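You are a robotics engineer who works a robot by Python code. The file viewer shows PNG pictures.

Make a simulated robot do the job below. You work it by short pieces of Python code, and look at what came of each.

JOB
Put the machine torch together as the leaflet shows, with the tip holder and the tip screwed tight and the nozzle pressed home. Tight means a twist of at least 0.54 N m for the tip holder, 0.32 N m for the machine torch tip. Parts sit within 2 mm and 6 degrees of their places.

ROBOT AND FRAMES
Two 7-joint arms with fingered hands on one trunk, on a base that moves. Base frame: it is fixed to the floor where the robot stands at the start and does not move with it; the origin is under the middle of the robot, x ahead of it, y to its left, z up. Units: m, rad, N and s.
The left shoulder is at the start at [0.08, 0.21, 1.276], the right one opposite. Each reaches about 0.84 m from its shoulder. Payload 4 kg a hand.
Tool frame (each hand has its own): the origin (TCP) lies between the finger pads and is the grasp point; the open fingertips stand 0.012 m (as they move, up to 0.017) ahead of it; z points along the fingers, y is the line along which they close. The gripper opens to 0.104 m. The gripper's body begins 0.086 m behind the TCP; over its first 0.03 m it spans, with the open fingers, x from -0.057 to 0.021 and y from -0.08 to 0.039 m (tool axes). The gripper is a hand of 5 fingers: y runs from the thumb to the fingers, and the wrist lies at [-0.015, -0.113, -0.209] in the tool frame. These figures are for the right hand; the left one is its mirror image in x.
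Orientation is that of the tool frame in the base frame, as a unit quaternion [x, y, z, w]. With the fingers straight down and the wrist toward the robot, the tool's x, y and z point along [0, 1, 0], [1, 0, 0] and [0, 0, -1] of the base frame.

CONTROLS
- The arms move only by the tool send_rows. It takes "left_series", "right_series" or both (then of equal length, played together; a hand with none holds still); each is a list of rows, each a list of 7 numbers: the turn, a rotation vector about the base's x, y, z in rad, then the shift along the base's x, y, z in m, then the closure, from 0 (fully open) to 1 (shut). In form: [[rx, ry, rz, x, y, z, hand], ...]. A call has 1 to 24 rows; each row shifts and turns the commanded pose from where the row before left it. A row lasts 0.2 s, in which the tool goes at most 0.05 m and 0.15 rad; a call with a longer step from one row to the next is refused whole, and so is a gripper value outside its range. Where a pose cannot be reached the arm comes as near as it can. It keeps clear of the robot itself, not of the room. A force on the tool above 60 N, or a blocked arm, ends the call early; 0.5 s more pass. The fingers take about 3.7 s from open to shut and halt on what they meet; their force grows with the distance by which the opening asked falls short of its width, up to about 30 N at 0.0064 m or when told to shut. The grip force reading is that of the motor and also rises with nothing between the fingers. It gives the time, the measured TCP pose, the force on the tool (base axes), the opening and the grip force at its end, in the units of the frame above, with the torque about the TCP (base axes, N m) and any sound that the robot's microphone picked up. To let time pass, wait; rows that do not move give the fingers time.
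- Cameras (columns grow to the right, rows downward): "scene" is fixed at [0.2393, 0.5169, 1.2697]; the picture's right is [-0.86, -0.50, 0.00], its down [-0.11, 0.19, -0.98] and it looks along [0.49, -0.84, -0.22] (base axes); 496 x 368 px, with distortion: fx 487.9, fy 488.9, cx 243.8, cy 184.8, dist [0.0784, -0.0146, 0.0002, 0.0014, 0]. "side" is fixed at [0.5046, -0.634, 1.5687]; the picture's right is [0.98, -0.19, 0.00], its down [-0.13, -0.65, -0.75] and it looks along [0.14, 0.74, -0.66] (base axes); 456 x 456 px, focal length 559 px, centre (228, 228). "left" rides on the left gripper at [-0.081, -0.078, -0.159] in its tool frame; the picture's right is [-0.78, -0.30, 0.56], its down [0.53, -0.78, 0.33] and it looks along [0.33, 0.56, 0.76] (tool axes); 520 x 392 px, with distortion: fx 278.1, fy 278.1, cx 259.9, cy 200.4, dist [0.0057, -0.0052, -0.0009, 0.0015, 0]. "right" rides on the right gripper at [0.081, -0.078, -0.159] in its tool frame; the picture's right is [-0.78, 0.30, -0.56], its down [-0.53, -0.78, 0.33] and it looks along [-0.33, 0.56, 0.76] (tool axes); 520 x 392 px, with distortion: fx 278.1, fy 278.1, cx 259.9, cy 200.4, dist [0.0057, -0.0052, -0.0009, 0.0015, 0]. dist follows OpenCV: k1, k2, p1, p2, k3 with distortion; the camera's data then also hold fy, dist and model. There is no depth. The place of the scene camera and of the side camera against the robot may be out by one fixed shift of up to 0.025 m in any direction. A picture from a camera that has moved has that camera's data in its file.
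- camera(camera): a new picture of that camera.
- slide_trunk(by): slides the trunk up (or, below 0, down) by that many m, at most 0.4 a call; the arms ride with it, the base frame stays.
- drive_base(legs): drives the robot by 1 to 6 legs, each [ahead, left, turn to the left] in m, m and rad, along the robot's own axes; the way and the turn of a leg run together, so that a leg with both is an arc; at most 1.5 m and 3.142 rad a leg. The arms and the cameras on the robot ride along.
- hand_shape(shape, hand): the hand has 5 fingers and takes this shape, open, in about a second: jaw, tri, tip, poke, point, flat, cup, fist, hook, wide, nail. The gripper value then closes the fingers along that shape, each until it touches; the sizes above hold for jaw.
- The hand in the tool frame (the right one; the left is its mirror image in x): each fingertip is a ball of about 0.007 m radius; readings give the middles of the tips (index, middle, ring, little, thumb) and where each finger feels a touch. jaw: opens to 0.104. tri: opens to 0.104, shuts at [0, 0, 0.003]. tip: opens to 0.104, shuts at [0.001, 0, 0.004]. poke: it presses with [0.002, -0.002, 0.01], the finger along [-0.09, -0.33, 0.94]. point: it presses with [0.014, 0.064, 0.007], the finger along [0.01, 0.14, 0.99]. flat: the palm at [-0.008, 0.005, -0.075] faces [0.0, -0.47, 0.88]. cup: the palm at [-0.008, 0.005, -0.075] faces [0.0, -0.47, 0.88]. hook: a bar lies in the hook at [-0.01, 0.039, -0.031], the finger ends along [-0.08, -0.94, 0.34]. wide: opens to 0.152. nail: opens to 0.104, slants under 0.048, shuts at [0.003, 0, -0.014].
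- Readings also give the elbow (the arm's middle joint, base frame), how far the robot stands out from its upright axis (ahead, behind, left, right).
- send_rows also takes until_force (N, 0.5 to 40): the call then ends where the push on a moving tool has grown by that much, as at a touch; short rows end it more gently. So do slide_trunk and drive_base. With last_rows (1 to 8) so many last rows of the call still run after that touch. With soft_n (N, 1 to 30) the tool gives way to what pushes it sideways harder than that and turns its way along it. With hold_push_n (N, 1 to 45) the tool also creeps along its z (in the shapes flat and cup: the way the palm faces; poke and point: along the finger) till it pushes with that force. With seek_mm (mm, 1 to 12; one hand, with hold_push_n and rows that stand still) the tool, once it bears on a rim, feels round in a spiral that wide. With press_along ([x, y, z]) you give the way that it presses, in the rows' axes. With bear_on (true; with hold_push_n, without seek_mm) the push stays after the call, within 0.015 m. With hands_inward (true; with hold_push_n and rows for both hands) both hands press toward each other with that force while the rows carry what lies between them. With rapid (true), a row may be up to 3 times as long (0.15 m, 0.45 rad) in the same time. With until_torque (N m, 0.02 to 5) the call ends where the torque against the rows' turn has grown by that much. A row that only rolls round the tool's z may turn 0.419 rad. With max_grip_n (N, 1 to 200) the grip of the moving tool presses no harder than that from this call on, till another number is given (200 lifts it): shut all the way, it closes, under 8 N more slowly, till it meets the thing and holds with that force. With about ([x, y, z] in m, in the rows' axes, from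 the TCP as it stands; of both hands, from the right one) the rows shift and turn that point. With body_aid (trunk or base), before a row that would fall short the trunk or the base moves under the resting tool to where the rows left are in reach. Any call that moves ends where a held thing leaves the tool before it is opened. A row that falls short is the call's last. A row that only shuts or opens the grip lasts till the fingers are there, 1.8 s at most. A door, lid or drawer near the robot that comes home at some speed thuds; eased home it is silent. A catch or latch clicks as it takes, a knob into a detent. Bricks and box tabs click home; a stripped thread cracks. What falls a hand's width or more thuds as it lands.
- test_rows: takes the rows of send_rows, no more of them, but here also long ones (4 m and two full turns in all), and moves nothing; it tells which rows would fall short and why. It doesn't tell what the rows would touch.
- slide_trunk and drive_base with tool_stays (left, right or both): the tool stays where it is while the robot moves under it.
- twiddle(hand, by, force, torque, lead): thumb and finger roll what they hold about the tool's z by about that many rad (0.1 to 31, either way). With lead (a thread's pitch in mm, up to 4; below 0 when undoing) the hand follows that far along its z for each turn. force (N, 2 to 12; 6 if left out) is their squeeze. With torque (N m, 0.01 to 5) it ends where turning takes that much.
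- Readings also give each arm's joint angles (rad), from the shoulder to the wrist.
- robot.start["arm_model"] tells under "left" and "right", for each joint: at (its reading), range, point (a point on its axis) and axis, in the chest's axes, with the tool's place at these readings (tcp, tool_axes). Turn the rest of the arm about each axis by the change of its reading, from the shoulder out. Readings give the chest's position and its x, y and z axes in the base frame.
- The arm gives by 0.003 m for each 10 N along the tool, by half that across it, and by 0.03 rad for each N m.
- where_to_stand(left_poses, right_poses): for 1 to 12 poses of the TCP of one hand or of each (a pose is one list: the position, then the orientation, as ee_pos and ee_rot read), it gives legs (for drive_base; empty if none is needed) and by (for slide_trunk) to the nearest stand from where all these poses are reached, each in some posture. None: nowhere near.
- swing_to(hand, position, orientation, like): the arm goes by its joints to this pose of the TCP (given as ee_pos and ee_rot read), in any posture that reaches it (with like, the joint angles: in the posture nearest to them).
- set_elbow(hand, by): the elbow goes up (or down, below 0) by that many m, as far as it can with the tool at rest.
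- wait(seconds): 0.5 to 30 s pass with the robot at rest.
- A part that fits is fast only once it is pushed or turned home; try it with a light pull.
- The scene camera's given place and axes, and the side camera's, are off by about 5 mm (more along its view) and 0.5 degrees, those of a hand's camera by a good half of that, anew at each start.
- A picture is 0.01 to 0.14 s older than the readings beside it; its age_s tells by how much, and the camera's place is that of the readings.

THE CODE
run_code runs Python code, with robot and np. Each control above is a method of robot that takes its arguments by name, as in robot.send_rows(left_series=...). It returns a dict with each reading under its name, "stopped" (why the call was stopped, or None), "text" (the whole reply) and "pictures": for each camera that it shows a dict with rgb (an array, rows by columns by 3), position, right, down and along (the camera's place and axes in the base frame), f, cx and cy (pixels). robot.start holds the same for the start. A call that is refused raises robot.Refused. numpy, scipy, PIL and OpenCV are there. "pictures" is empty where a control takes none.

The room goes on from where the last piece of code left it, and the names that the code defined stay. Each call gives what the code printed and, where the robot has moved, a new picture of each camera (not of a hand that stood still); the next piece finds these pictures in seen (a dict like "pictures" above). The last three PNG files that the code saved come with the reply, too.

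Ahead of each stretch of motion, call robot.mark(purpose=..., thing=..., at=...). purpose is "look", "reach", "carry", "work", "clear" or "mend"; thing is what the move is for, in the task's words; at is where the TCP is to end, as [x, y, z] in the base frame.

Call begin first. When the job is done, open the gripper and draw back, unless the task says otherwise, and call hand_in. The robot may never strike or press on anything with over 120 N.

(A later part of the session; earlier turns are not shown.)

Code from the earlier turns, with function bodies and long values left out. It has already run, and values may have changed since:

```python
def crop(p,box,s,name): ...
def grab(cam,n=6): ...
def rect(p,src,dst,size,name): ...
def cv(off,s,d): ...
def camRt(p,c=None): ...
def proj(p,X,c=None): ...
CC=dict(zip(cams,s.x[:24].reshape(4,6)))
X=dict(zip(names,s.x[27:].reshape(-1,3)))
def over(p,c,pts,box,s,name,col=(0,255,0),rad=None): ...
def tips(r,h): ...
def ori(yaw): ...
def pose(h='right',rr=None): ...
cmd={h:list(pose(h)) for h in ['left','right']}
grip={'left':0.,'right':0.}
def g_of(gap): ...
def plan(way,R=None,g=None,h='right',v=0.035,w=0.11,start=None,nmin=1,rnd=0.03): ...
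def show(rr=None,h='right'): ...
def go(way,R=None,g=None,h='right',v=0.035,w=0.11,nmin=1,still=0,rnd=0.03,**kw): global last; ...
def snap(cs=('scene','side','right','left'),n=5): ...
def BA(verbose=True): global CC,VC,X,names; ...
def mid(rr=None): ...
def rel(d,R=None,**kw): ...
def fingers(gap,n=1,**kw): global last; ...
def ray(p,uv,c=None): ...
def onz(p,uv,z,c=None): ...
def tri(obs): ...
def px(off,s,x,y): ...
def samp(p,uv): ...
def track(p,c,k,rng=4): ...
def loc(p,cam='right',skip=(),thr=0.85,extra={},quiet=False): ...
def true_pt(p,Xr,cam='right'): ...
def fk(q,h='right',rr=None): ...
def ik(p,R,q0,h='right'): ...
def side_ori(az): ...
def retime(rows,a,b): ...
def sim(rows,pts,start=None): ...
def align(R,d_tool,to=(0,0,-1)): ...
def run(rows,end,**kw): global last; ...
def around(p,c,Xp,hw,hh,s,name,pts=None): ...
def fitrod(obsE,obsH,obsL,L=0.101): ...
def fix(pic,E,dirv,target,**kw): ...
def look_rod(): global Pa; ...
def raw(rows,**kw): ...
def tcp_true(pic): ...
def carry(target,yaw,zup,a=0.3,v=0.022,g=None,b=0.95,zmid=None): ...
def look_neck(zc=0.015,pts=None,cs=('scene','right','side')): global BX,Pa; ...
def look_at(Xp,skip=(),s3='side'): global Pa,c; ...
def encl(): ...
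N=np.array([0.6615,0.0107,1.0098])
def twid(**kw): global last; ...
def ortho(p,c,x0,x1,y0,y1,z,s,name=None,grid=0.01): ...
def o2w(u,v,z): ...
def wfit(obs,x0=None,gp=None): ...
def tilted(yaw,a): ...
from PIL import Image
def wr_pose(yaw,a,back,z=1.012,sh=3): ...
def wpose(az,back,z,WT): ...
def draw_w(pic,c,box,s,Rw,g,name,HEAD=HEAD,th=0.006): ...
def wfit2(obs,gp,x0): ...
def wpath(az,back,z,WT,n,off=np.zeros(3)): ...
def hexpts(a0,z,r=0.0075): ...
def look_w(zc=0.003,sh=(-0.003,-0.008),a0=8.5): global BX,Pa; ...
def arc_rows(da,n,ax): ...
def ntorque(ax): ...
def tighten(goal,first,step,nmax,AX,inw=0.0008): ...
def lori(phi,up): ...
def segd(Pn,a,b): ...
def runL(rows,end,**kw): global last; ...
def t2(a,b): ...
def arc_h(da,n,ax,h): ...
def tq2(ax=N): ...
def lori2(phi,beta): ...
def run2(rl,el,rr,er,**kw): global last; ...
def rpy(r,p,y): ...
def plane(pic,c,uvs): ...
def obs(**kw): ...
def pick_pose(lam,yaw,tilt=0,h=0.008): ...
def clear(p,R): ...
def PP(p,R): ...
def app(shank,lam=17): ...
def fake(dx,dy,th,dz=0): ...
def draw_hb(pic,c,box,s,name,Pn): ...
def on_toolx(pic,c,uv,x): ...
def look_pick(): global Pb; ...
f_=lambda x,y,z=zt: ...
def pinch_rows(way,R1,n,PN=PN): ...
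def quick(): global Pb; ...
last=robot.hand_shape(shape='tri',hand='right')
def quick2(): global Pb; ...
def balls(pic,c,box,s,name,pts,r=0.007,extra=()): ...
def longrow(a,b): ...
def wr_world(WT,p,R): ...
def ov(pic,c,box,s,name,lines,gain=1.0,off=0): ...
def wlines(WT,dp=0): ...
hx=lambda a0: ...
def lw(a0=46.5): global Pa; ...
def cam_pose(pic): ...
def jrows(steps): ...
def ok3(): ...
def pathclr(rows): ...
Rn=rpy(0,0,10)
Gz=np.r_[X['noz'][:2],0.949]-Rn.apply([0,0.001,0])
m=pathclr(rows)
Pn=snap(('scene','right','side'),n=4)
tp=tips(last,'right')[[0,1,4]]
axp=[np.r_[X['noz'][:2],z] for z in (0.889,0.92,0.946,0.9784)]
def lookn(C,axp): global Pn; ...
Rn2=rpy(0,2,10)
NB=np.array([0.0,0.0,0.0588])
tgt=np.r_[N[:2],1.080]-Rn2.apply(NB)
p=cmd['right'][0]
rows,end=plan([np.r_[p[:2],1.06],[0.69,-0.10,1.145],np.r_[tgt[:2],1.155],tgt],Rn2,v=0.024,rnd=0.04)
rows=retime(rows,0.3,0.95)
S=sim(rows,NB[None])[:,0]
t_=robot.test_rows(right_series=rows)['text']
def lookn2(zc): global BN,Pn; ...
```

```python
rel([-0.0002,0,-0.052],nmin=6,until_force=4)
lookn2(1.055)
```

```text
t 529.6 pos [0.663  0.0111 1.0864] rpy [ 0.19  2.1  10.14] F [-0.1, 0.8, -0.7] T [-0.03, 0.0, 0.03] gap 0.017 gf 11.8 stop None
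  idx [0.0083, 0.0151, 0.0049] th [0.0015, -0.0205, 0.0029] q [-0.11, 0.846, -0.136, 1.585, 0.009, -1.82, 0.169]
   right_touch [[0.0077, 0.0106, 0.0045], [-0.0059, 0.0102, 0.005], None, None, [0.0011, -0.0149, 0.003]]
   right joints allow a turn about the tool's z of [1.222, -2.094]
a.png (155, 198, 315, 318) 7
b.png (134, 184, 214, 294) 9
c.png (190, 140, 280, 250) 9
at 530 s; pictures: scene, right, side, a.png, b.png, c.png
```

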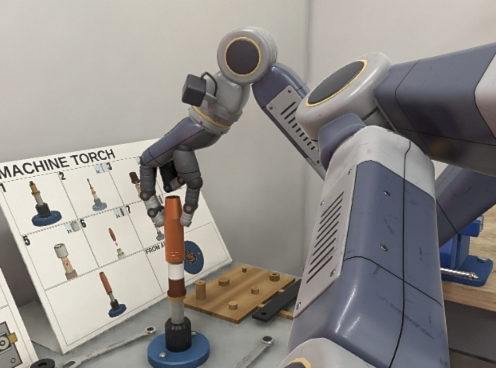

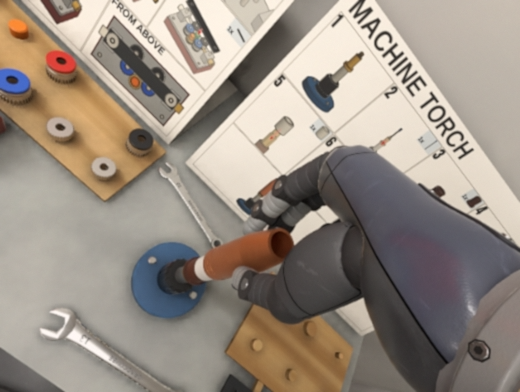

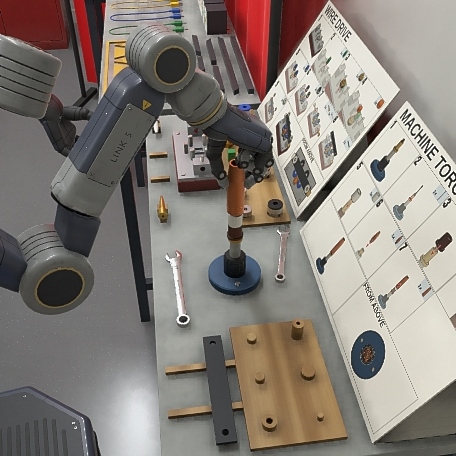

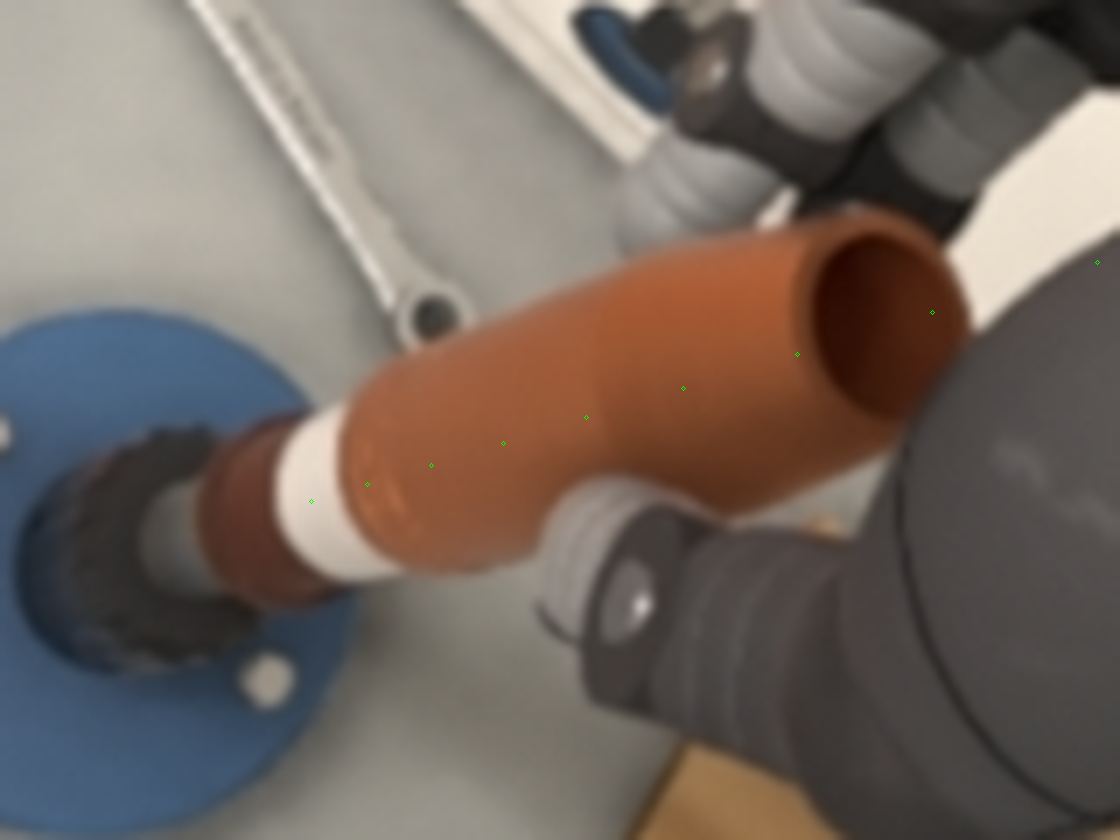

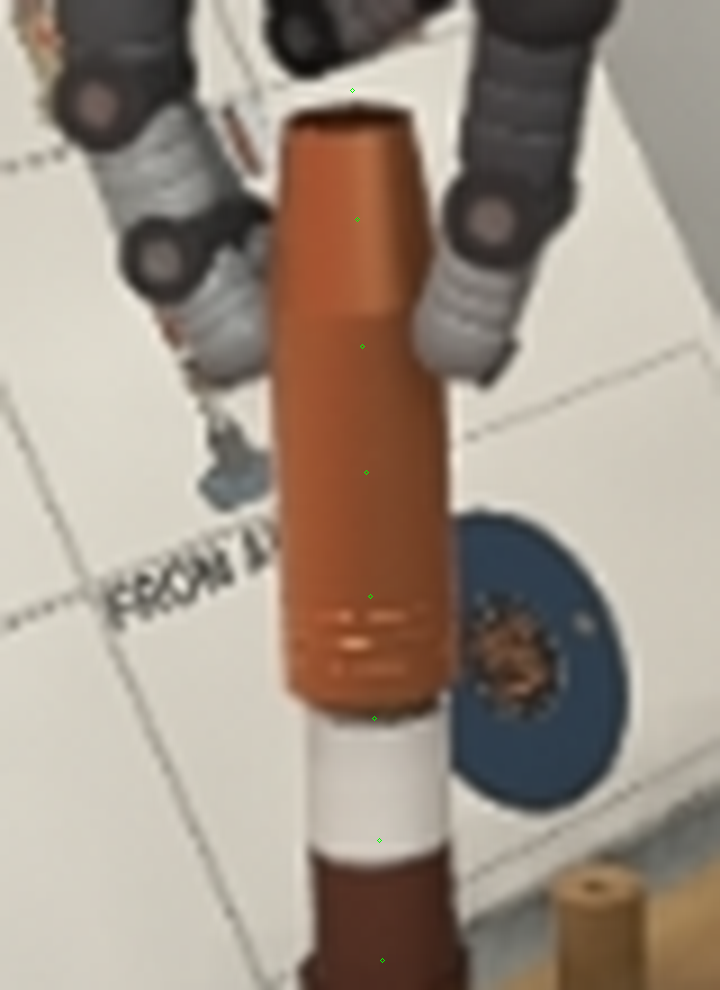

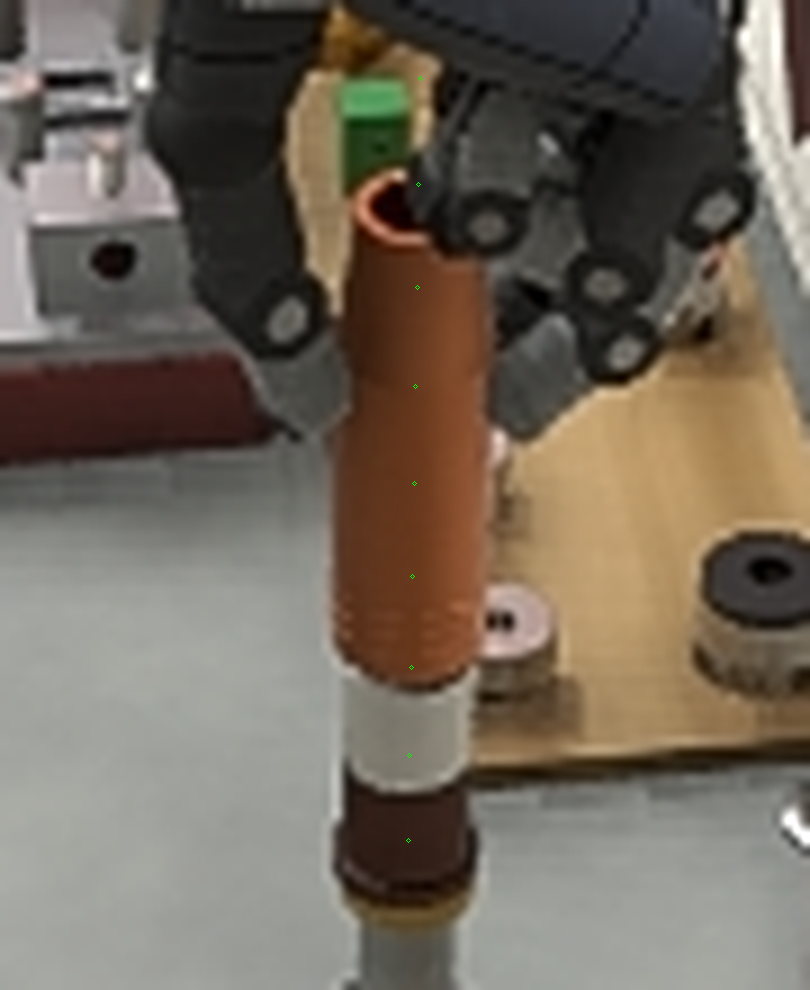

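```python
raw([[0,0,0,0,-0.0001,-0.002]]*3+[[0,0,0,0,0,-0.004]]*11,until_force=4)
lookn2(1.03)
```

```text
t 532.4 pos [0.6635 0.0085 1.0552] rpy [ 0.19  2.1  10.14] F [0.7, -0.4, -2.2] T [0.01, -0.02, 0.08] gap 0.0176 gf 12.7 stop stopped in row 11 (right hand): the force on the tool changed by as much as was asked; the commanded pose now lies on the row's line, as far along as the tool got
  idx [0.0089, 0.0139, 0.0043] th [0.0003, -0.021, 0.0029] q [-0.106, 0.768, -0.14, 1.588, 0.003, -1.747, 0.169]
   right_touch [[0.0073, 0.0101, 0.0041], [-0.0053, 0.0098, 0.0055], None, None, [-0.0012, -0.0145, 0.0016]]
   right joints allow a turn about the tool's z of [1.396, -2.269]
   stopped in row 11 (right hand) the force on the tool changed by as much as was asked; the commanded pose now lies on the row's line, as far along as the tool got
a.png (158, 198, 318, 318) 7
b.png (134, 201, 214, 311) 9
c.png (190, 153, 280, 263) 9
at 532 s; pictures: scene, right, side, a.png, b.png, c.png
```

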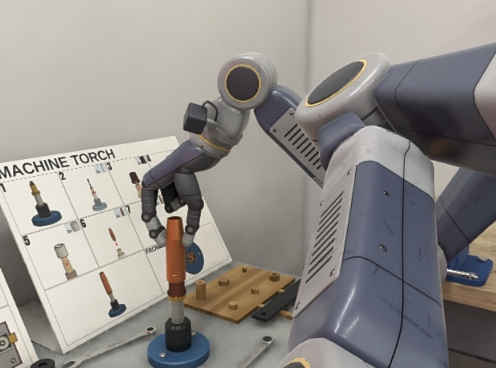

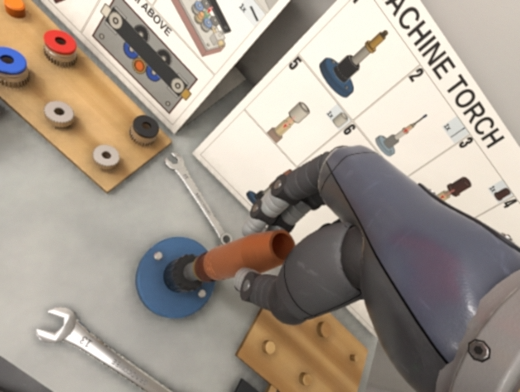

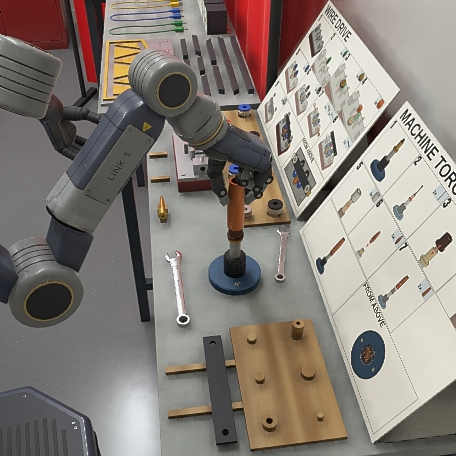

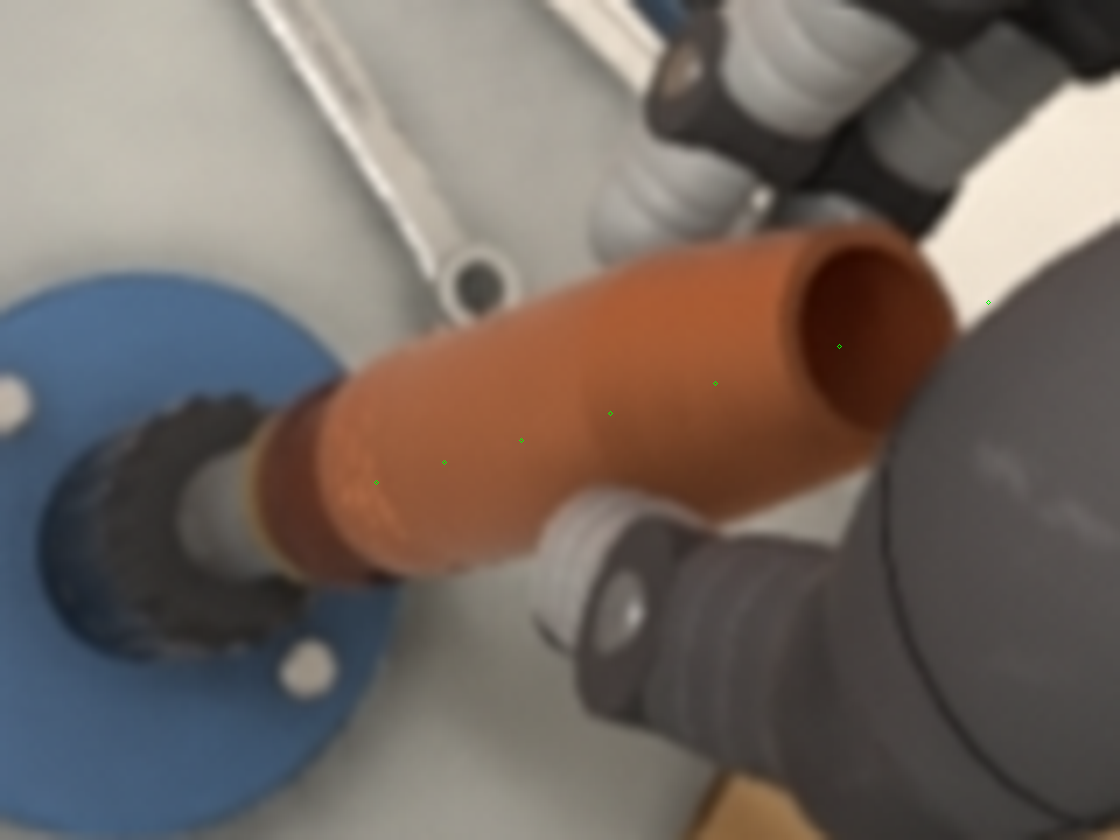

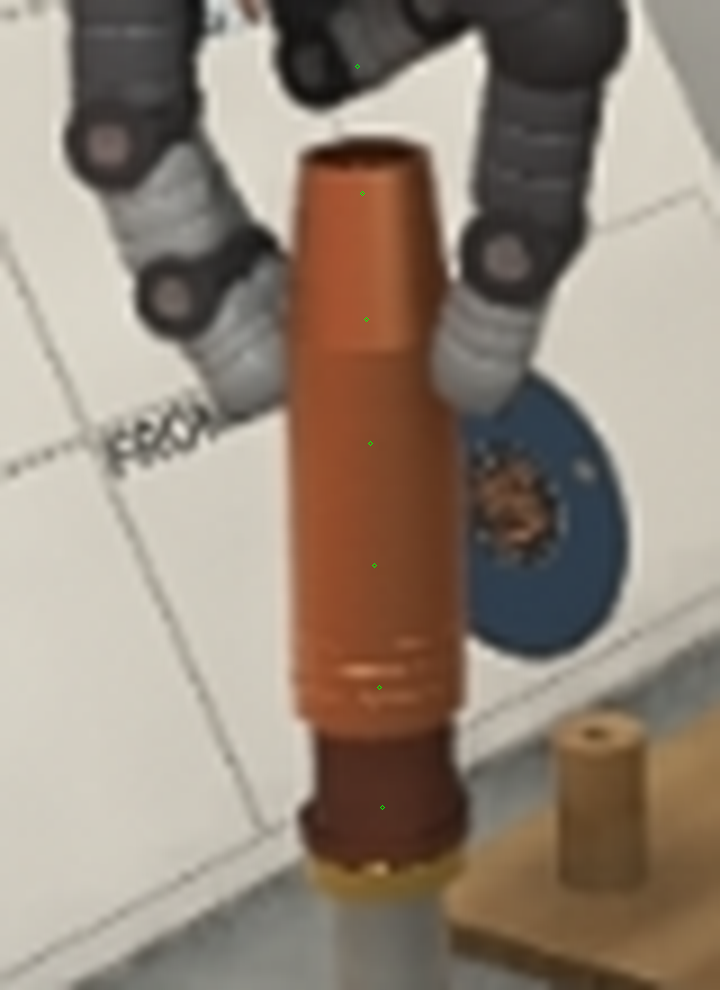

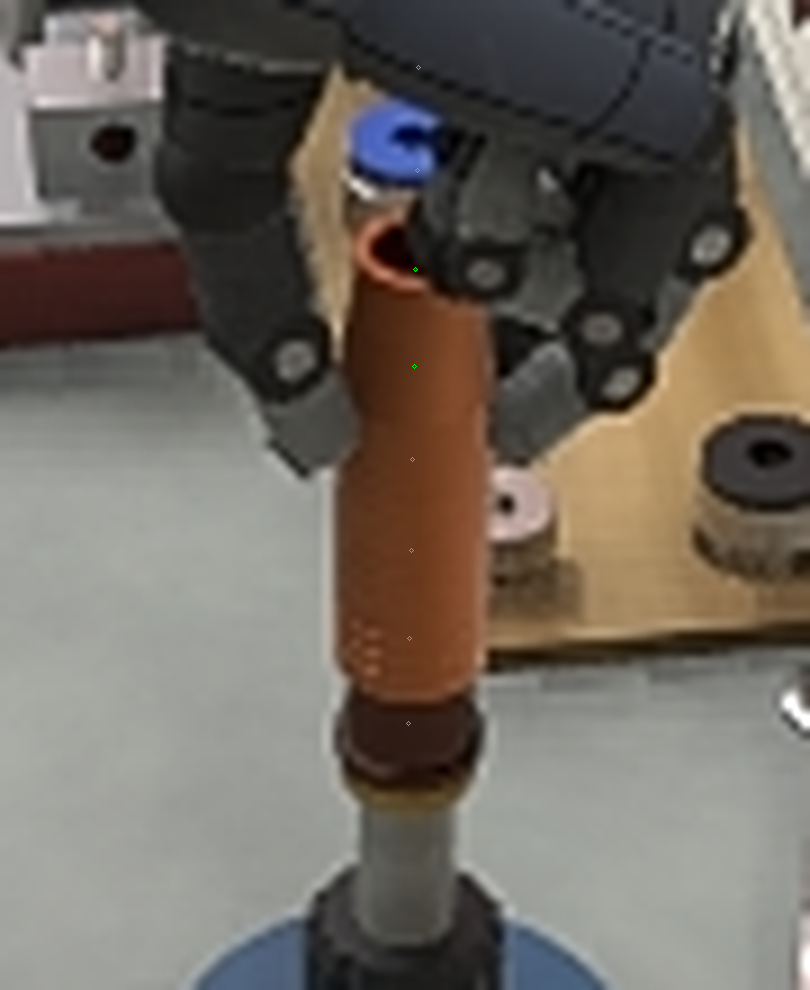

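```python
robot.mark(purpose='work',thing='press the nozzle home',at=[0.6632,0.0095,1.037])
fingers(None,1,max_grip_n=26)
raw([[0,0,0,0,0,-0.002]]*11,until_force=26)
lookn2(1.03)
```

```text
t 533.0 pos [0.6636 0.0086 1.0554] rpy [ 0.17  1.94 10.14] F [0.2, -0.5, -2.7] T [0.05, -0.02, -0.01] gap 0.016 gf 26.3 stop None
  idx [0.0089, 0.0139, 0.0043] th [0.0, -0.0176, 0.0022] q [-0.106, 0.766, -0.14, 1.59, 0.002, -1.745, 0.169]
   left_mean force [0.17, 0.11, 0.18]
   right_mean force [0.54, 0.12, -2.76]
   right_touch [[0.0079, 0.0108, 0.0036], [-0.0078, 0.0101, 0.0046], None, None, [0.0001, -0.0139, 0.0028]]
   right joints allow a turn about the tool's z of [1.396, -2.269]
t 535.7 pos [0.6634 0.0106 1.0416] rpy [ 0.07  1.7  10.07] F [1.5, 0.1, 10.5] T [-0.03, -0.04, 0.0] gap 0.0143 gf 26.9 stop None
  idx [0.008, 0.014, 0.0038] th [0.0, -0.0176, 0.0022] q [-0.105, 0.73, -0.143, 1.587, -0.005, -1.7, 0.173]
   right_touch [[0.0062, 0.0106, 0.0038], [-0.0078, 0.0095, 0.0066], None, None, [-0.0011, -0.0139, 0.0018]]
   right joints allow a turn about the tool's z of [1.571, -2.269]
a.png (166, 196, 326, 316) 7
b.png (134, 201, 214, 311) 9
c.png (190, 153, 280, 263) 9
at 536 s; pictures: scene, right, side, a.png, b.png, c.png
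```

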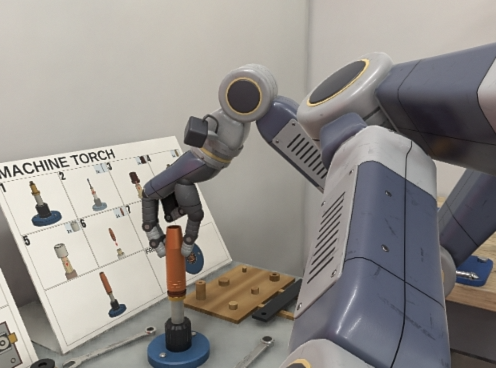

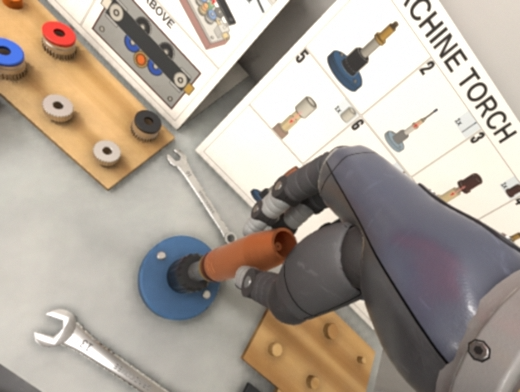

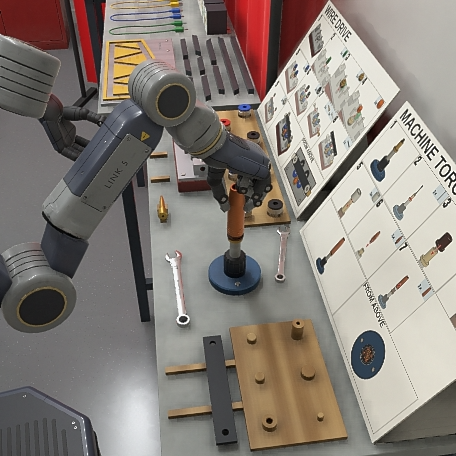

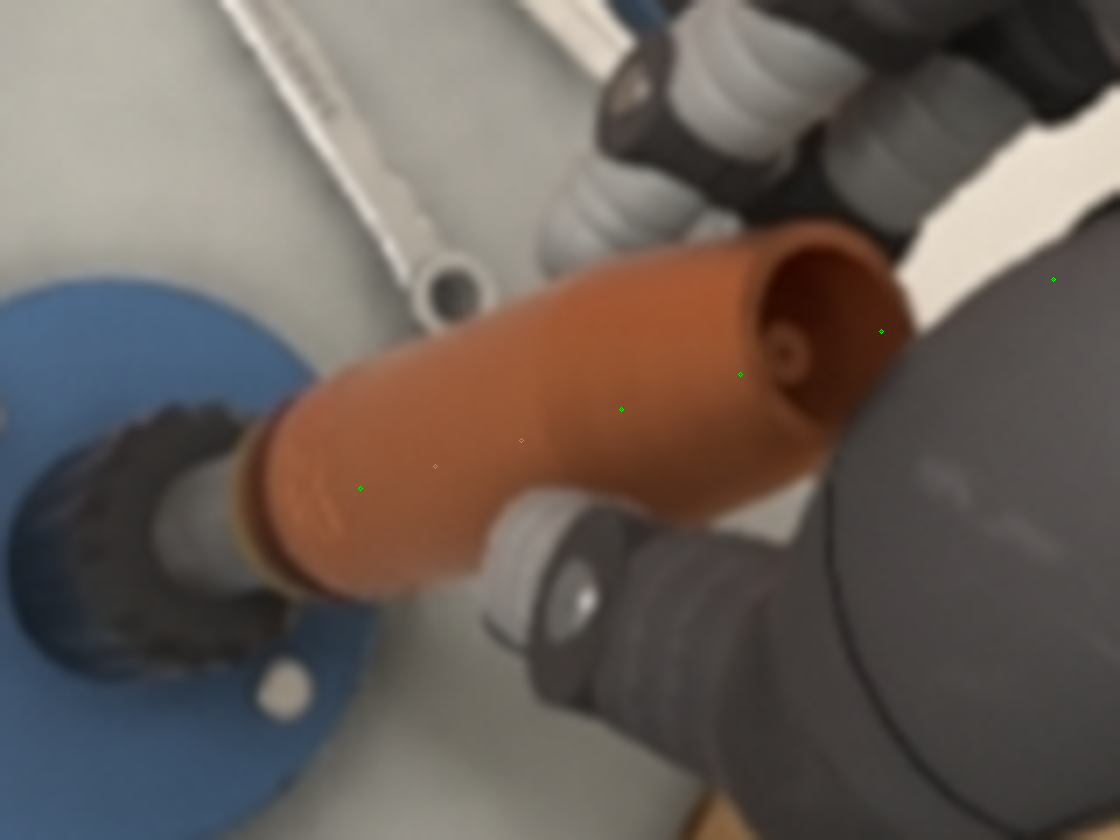

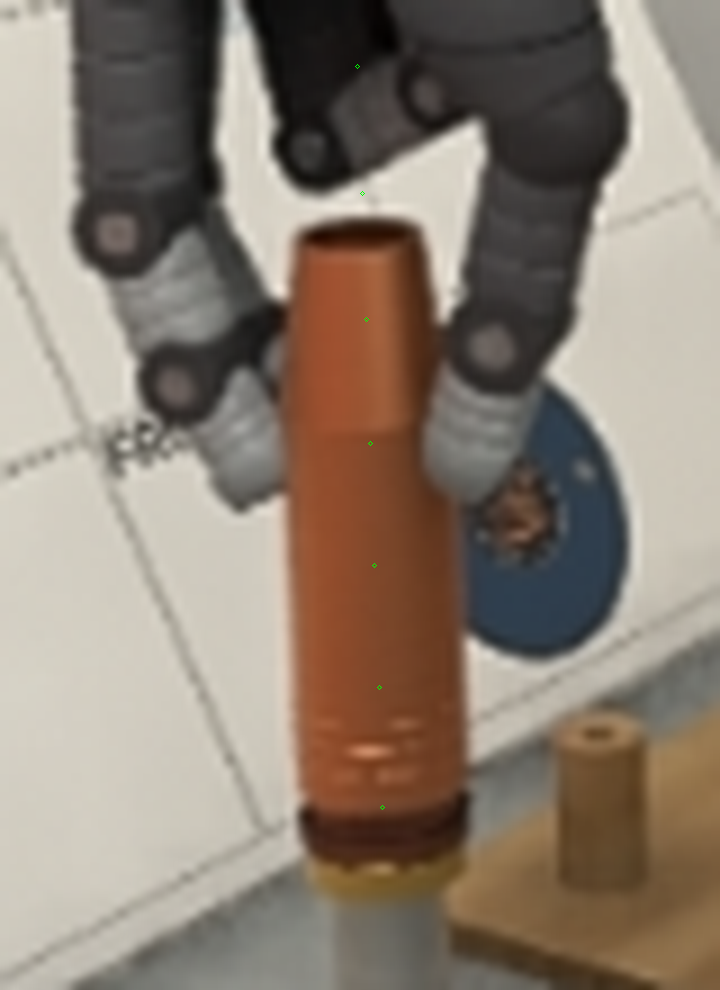

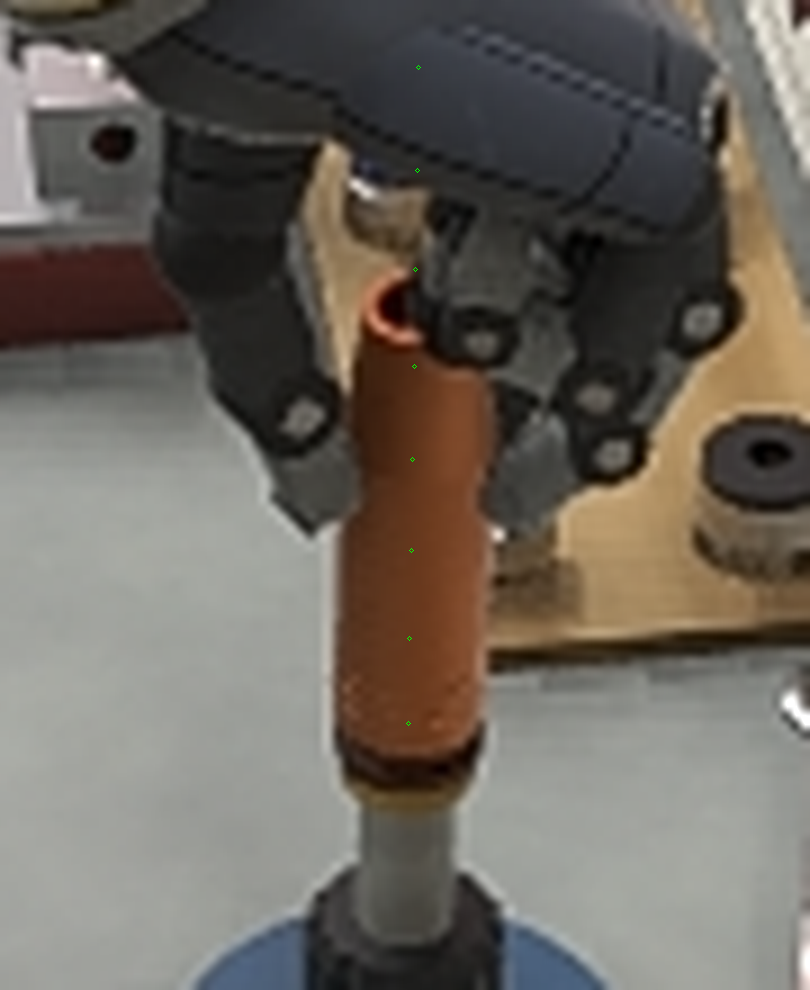

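```python
raw([[0,0,0,0,0,-0.0015]]*9+[[0]*6]*2,until_force=18)
print([l for l in last['text'].split('\n') if 'sound' in l or 'heard' in l])
lookn2(1.03)
```

```text
t 538.0 pos [0.6646 0.0111 1.0341] rpy [ 0.11  1.29 10.14] F [-0.4, 1.3, 20.1] T [-0.01, 0.02, -0.03] gap 0.0153 gf 25.8 stop None
  idx [0.0102, 0.0119, 0.0034] th [0.001, -0.0189, 0.0032] q [-0.105, 0.71, -0.145, 1.578, -0.007, -1.667, 0.173]
   left_mean force [-0.44, -0.45, 0.37]
   right_mean force [-0.12, 0.14, 19.84]
   right_touch [[0.0085, 0.0096, 0.0039], [-0.009, 0.0079, 0.0052], None, None, [-0.0017, -0.0153, 0.0033]]
   right joints allow a turn about the tool's z of [1.571, -2.269]
   heard snap
['heard: snap']
a.png (172, 196, 332, 316) 7
b.png (134, 201, 214, 311) 9
c.png (190, 153, 280, 263) 9
at 538 s; pictures: scene, right, side, a.png, b.png, c.png
```

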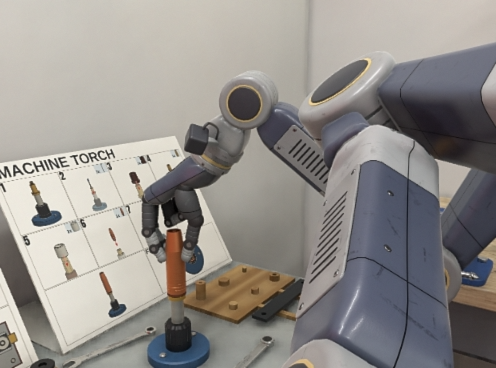

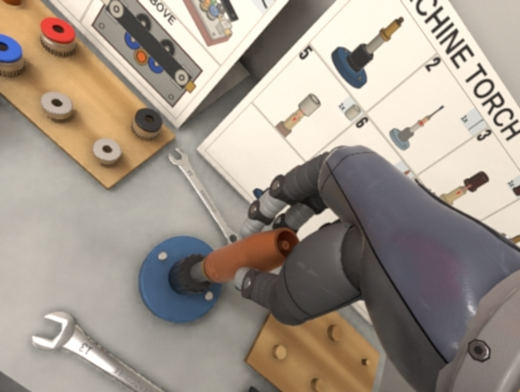

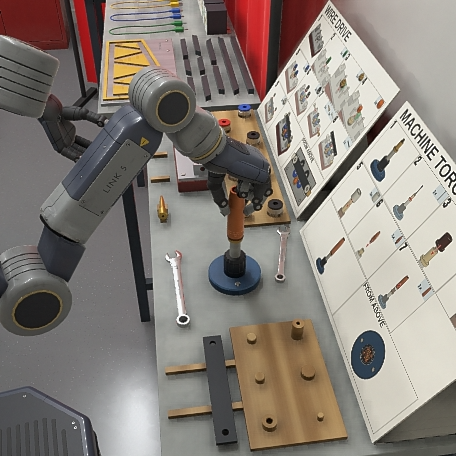

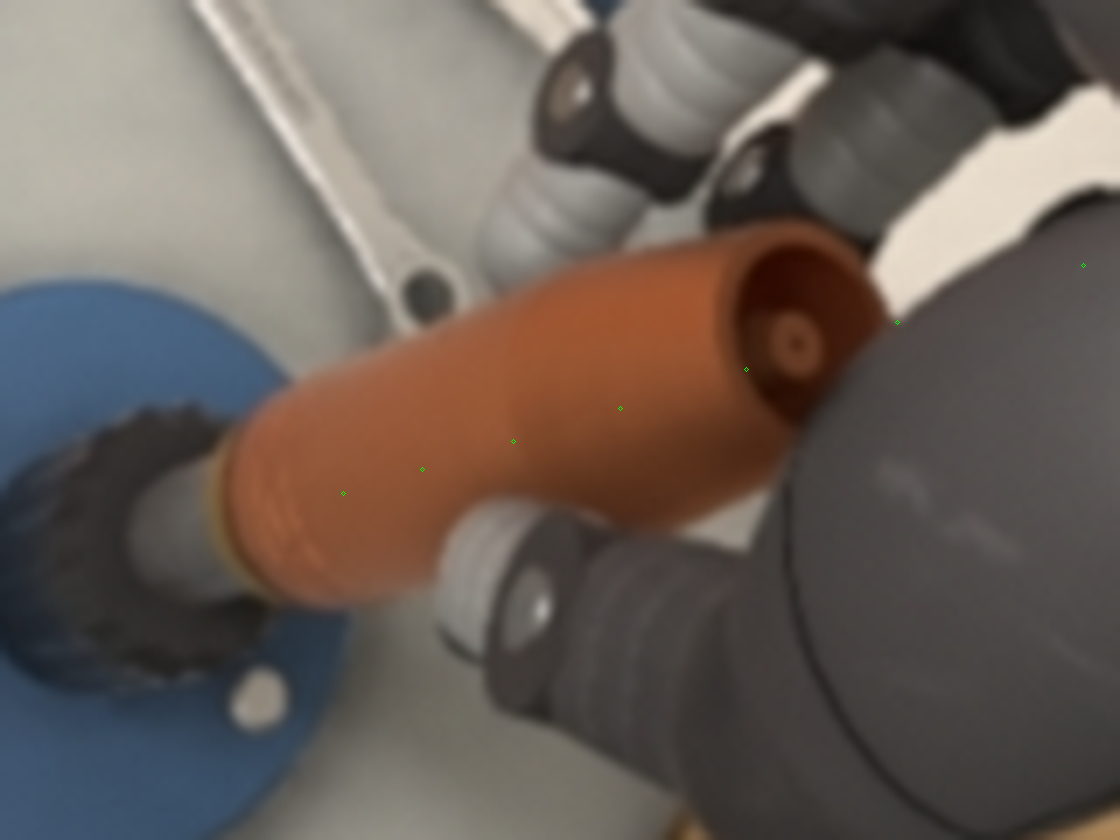

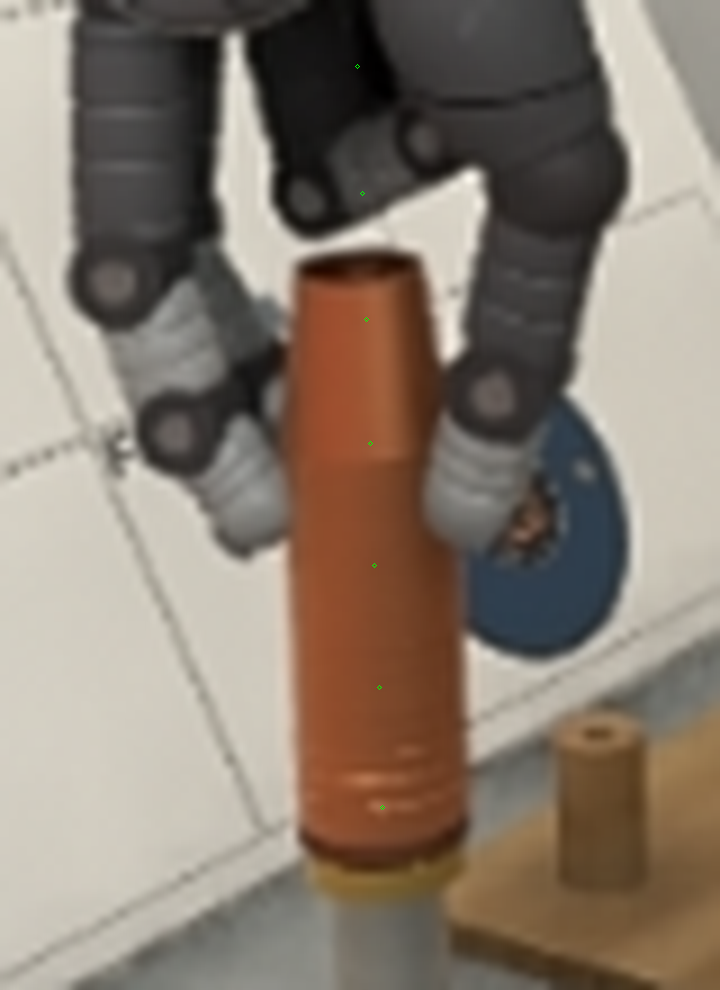

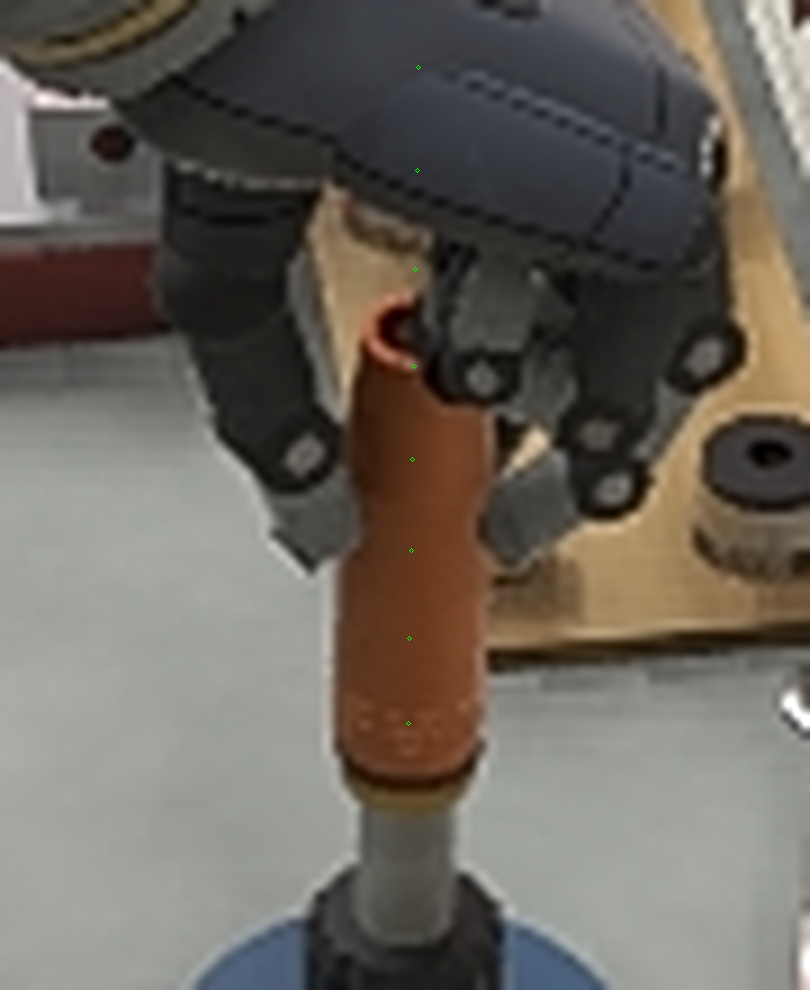

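```python
robot.mark(purpose='work',thing='light pull on the nozzle',at=[0.6635,0.0105,1.037])
raw([[0,0,0,0,0,0.002]]*4+[[0]*6]*2)
for i in range(4):
    fz=last['right_mean force'][2]
    if fz<-3.5: break
    dz=float(np.clip((fz+5)*0.0004,0.001,0.004))
    raw([[0,0,0,0,0,dz/2]]*2+[[0]*6]*2)
lookn2(1.03)
```

```text
t 539.3 pos [0.6645 0.0106 1.0347] rpy [ 0.07  1.7  10.14] F [0.6, -0.4, 7.8] T [0.02, -0.07, -0.02] gap 0.0149 gf 26.1 stop None
  idx [0.0099, 0.0126, 0.0034] th [0.001, -0.0189, 0.0032] q [-0.105, 0.716, -0.143, 1.581, -0.007, -1.681, 0.173]
   left_mean force [0.33, -0.14, -0.18]
   right_mean force [0.23, 0.2, 8.02]
   right_touch [[0.0082, 0.0085, 0.0046], [-0.0091, 0.0086, 0.0054], None, None, [0.0001, -0.0145, 0.003]]
   right joints allow a turn about the tool's z of [1.571, -2.269]
t 540.2 pos [0.6649 0.0109 1.0351] rpy [ 0.01  1.95 10.07] F [2.3, 0.9, 1.3] T [0.04, -0.1, 0.01] gap 0.0148 gf 26.1 stop None
  idx [0.0099, 0.0126, 0.0034] th [0.001, -0.0189, 0.0032] q [-0.106, 0.719, -0.143, 1.583, -0.007, -1.691, 0.175]
   left_mean force [-0.24, -0.13, -0.42]
   right_mean force [2.4, 0.9, 1.33]
   right_touch [[0.008, 0.0095, 0.0042], [-0.0091, 0.0083, 0.0045], None, None, [-0.0001, -0.0146, 0.0022]]
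   right joints allow a turn about the tool's z of [1.571, -2.269]
t 541.1 pos [0.6646 0.0107 1.0356] rpy [ 0.04  2.27 10.14] F [3.4, 2.5, -2.2] T [0.0, -0.11, 0.0] gap 0.0146 gf 26.0 stop None
  idx [0.0099, 0.0126, 0.0034] th [0.001, -0.0189, 0.0032] q [-0.105, 0.719, -0.143, 1.585, -0.005, -1.695, 0.171]
   left_mean force [0.31, -0.21, 0.26]
   right_mean force [2.47, 2.31, -1.63]
   right_touch [[0.0077, 0.0092, 0.0041], [-0.0094, 0.0083, 0.0053], None, None, [0.0006, -0.0141, 0.0018]]
   right joints allow a turn about the tool's z of [1.571, -2.269]
t 542.0 pos [0.6636 0.0107 1.0365] rpy [ 0.04  2.28 10.07] F [-0.3, 1.0, -4.9] T [0.05, -0.18, -0.01] gap 0.0145 gf 26.0 stop None
  idx [0.0099, 0.0126, 0.0034] th [0.001, -0.0189, 0.0032] q [-0.106, 0.723, -0.143, 1.583, -0.005, -1.696, 0.171]
   left_mean force [-0.14, -0.15, -0.04]
   right_mean force [1.69, 1.54, -4.44]
   right_touch [[0.0077, 0.0092, 0.0041], [-0.0097, 0.0079, 0.0042], None, None, [0.0002, -0.0144, 0.0019]]
   right joints allow a turn about the tool's z of [1.571, -2.269]
a.png (170, 194, 330, 314) 7
b.png (134, 201, 214, 311) 9
c.png (190, 153, 280, 263) 9
at 542 s; pictures: scene, side, a.png, b.png, c.png
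```

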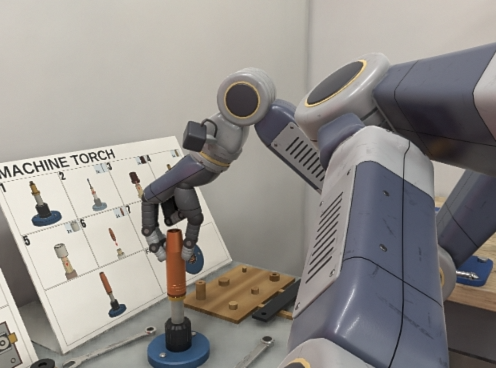

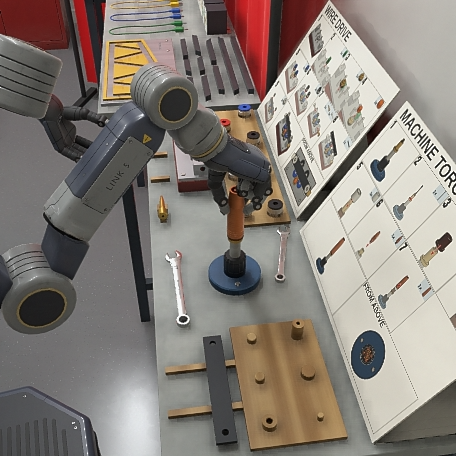

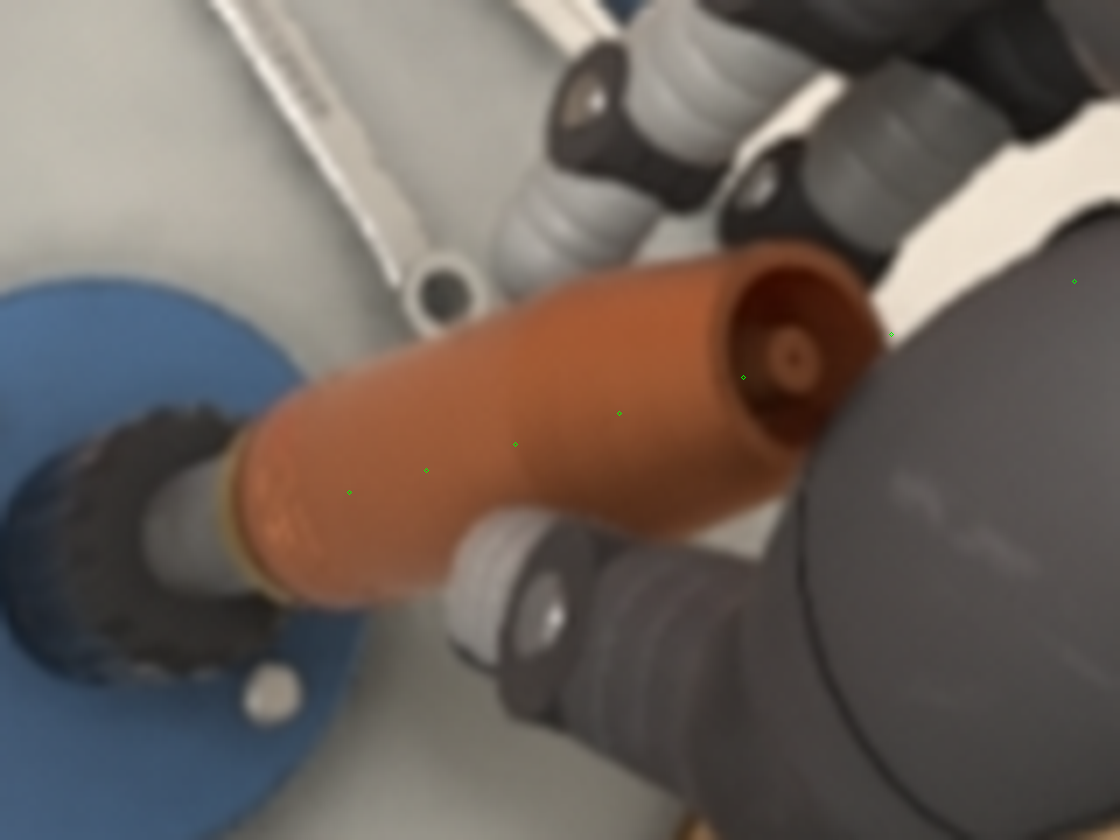

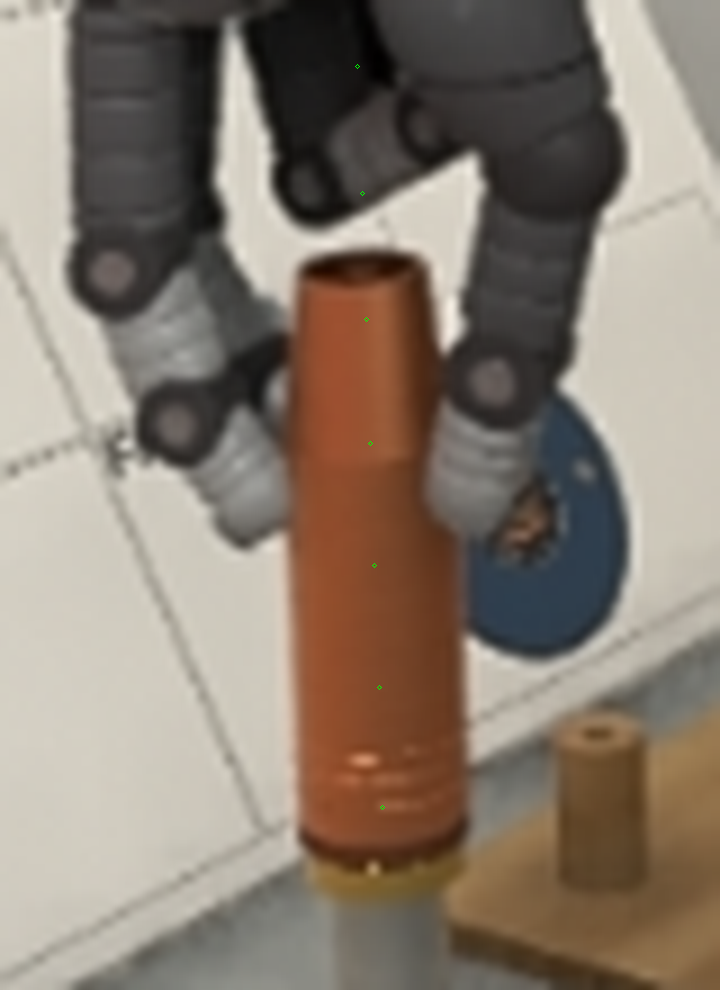

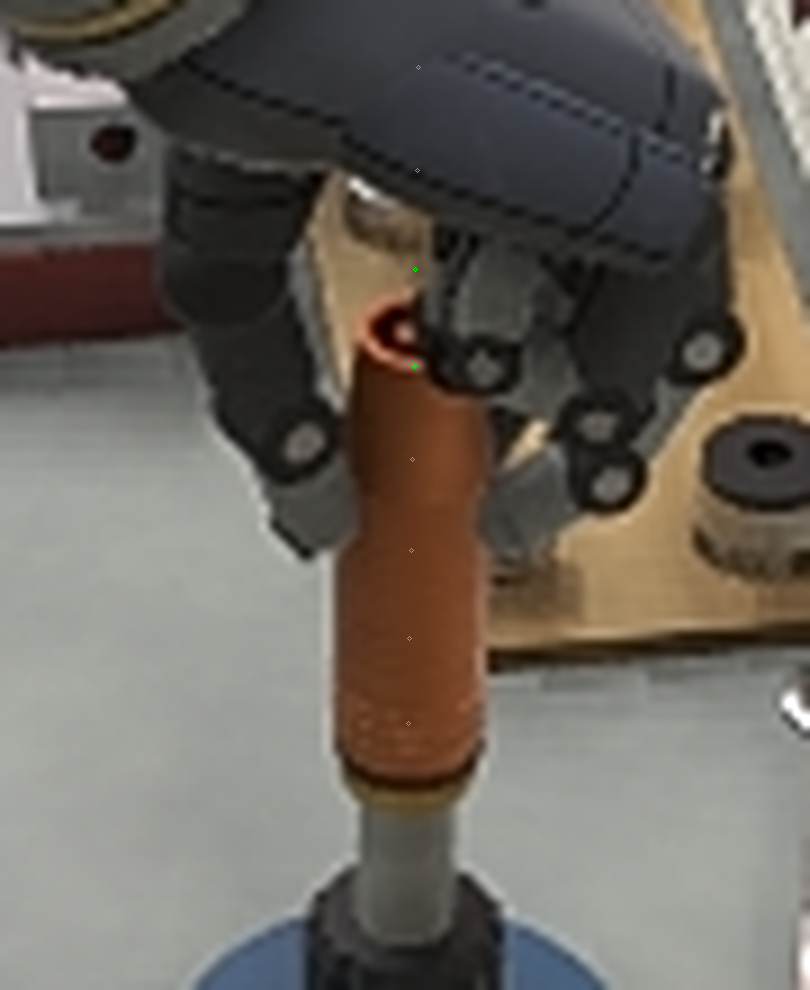

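```python
robot.mark(purpose='clear',thing='nozzle',at=[0.56,-0.22,1.09])
raw([[0,0,0,0,0,-0.002,g_of(0.05)],[0,0,0,0,0,0,g_of(0.05)]])
assert last['right_finger_gap']>0.035 and not last.get('right_touch')
cmd['right']=list(pose()); p=cmd['right'][0]
rows,end=plan([np.r_[p[:2],1.115],[0.62,-0.10,1.115],[0.56,-0.22,1.09]],rpy(0,-8,20),0.0,v=0.03,rnd=0.022)
t_=robot.test_rows(right_series=rows)['text']; print(t_); assert t_.startswith('every')
run(rows,end)
Pf=snap(('scene','right','side'),n=6)
around(Pf['scene'],CC['scene'],np.r_[N[:2],0.98],110,75,5,'a.png',[])
around(Pf['side'],CC['side'],np.r_[N[:2],0.96],100,110,5,'b.png',[])
s0=robot.start['pictures']['side']['rgb']
Image.fromarray(np.hstack([s0[90:456,120:400],Pf['side']['rgb'][90:456,120:400]])).resize((1400,915),Image.LANCZOS).save('c.png')
```

```text
t 542.9 pos [0.6637 0.0101 1.0359] rpy [ 0.04  2.28 10.07] F [-0.1, 1.0, -0.3] T [-0.01, 0.01, -0.04] gap 0.0311 gf 0.1 stop None
  idx [0.0111, 0.0218, 0.0046] th [0.0, -0.026, 0.0024] q [-0.105, 0.723, -0.141, 1.583, -0.005, -1.698, 0.171]
   right joints allow a turn about the tool's z of [1.571, -2.269]
Traceback (most recent call last):
  File "code176", line 4, in <module>
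    assert last['right_finger_gap']>0.035 and not last.get('right_touch')
           ^^^^^^^^^^^^^^^^^^^^^^^^^^^^^^^^^^^^^^^^^^^^^^^^^^^^^^^^^^^^^^
AssertionError
at 543 s; pictures: scene, right, side
```

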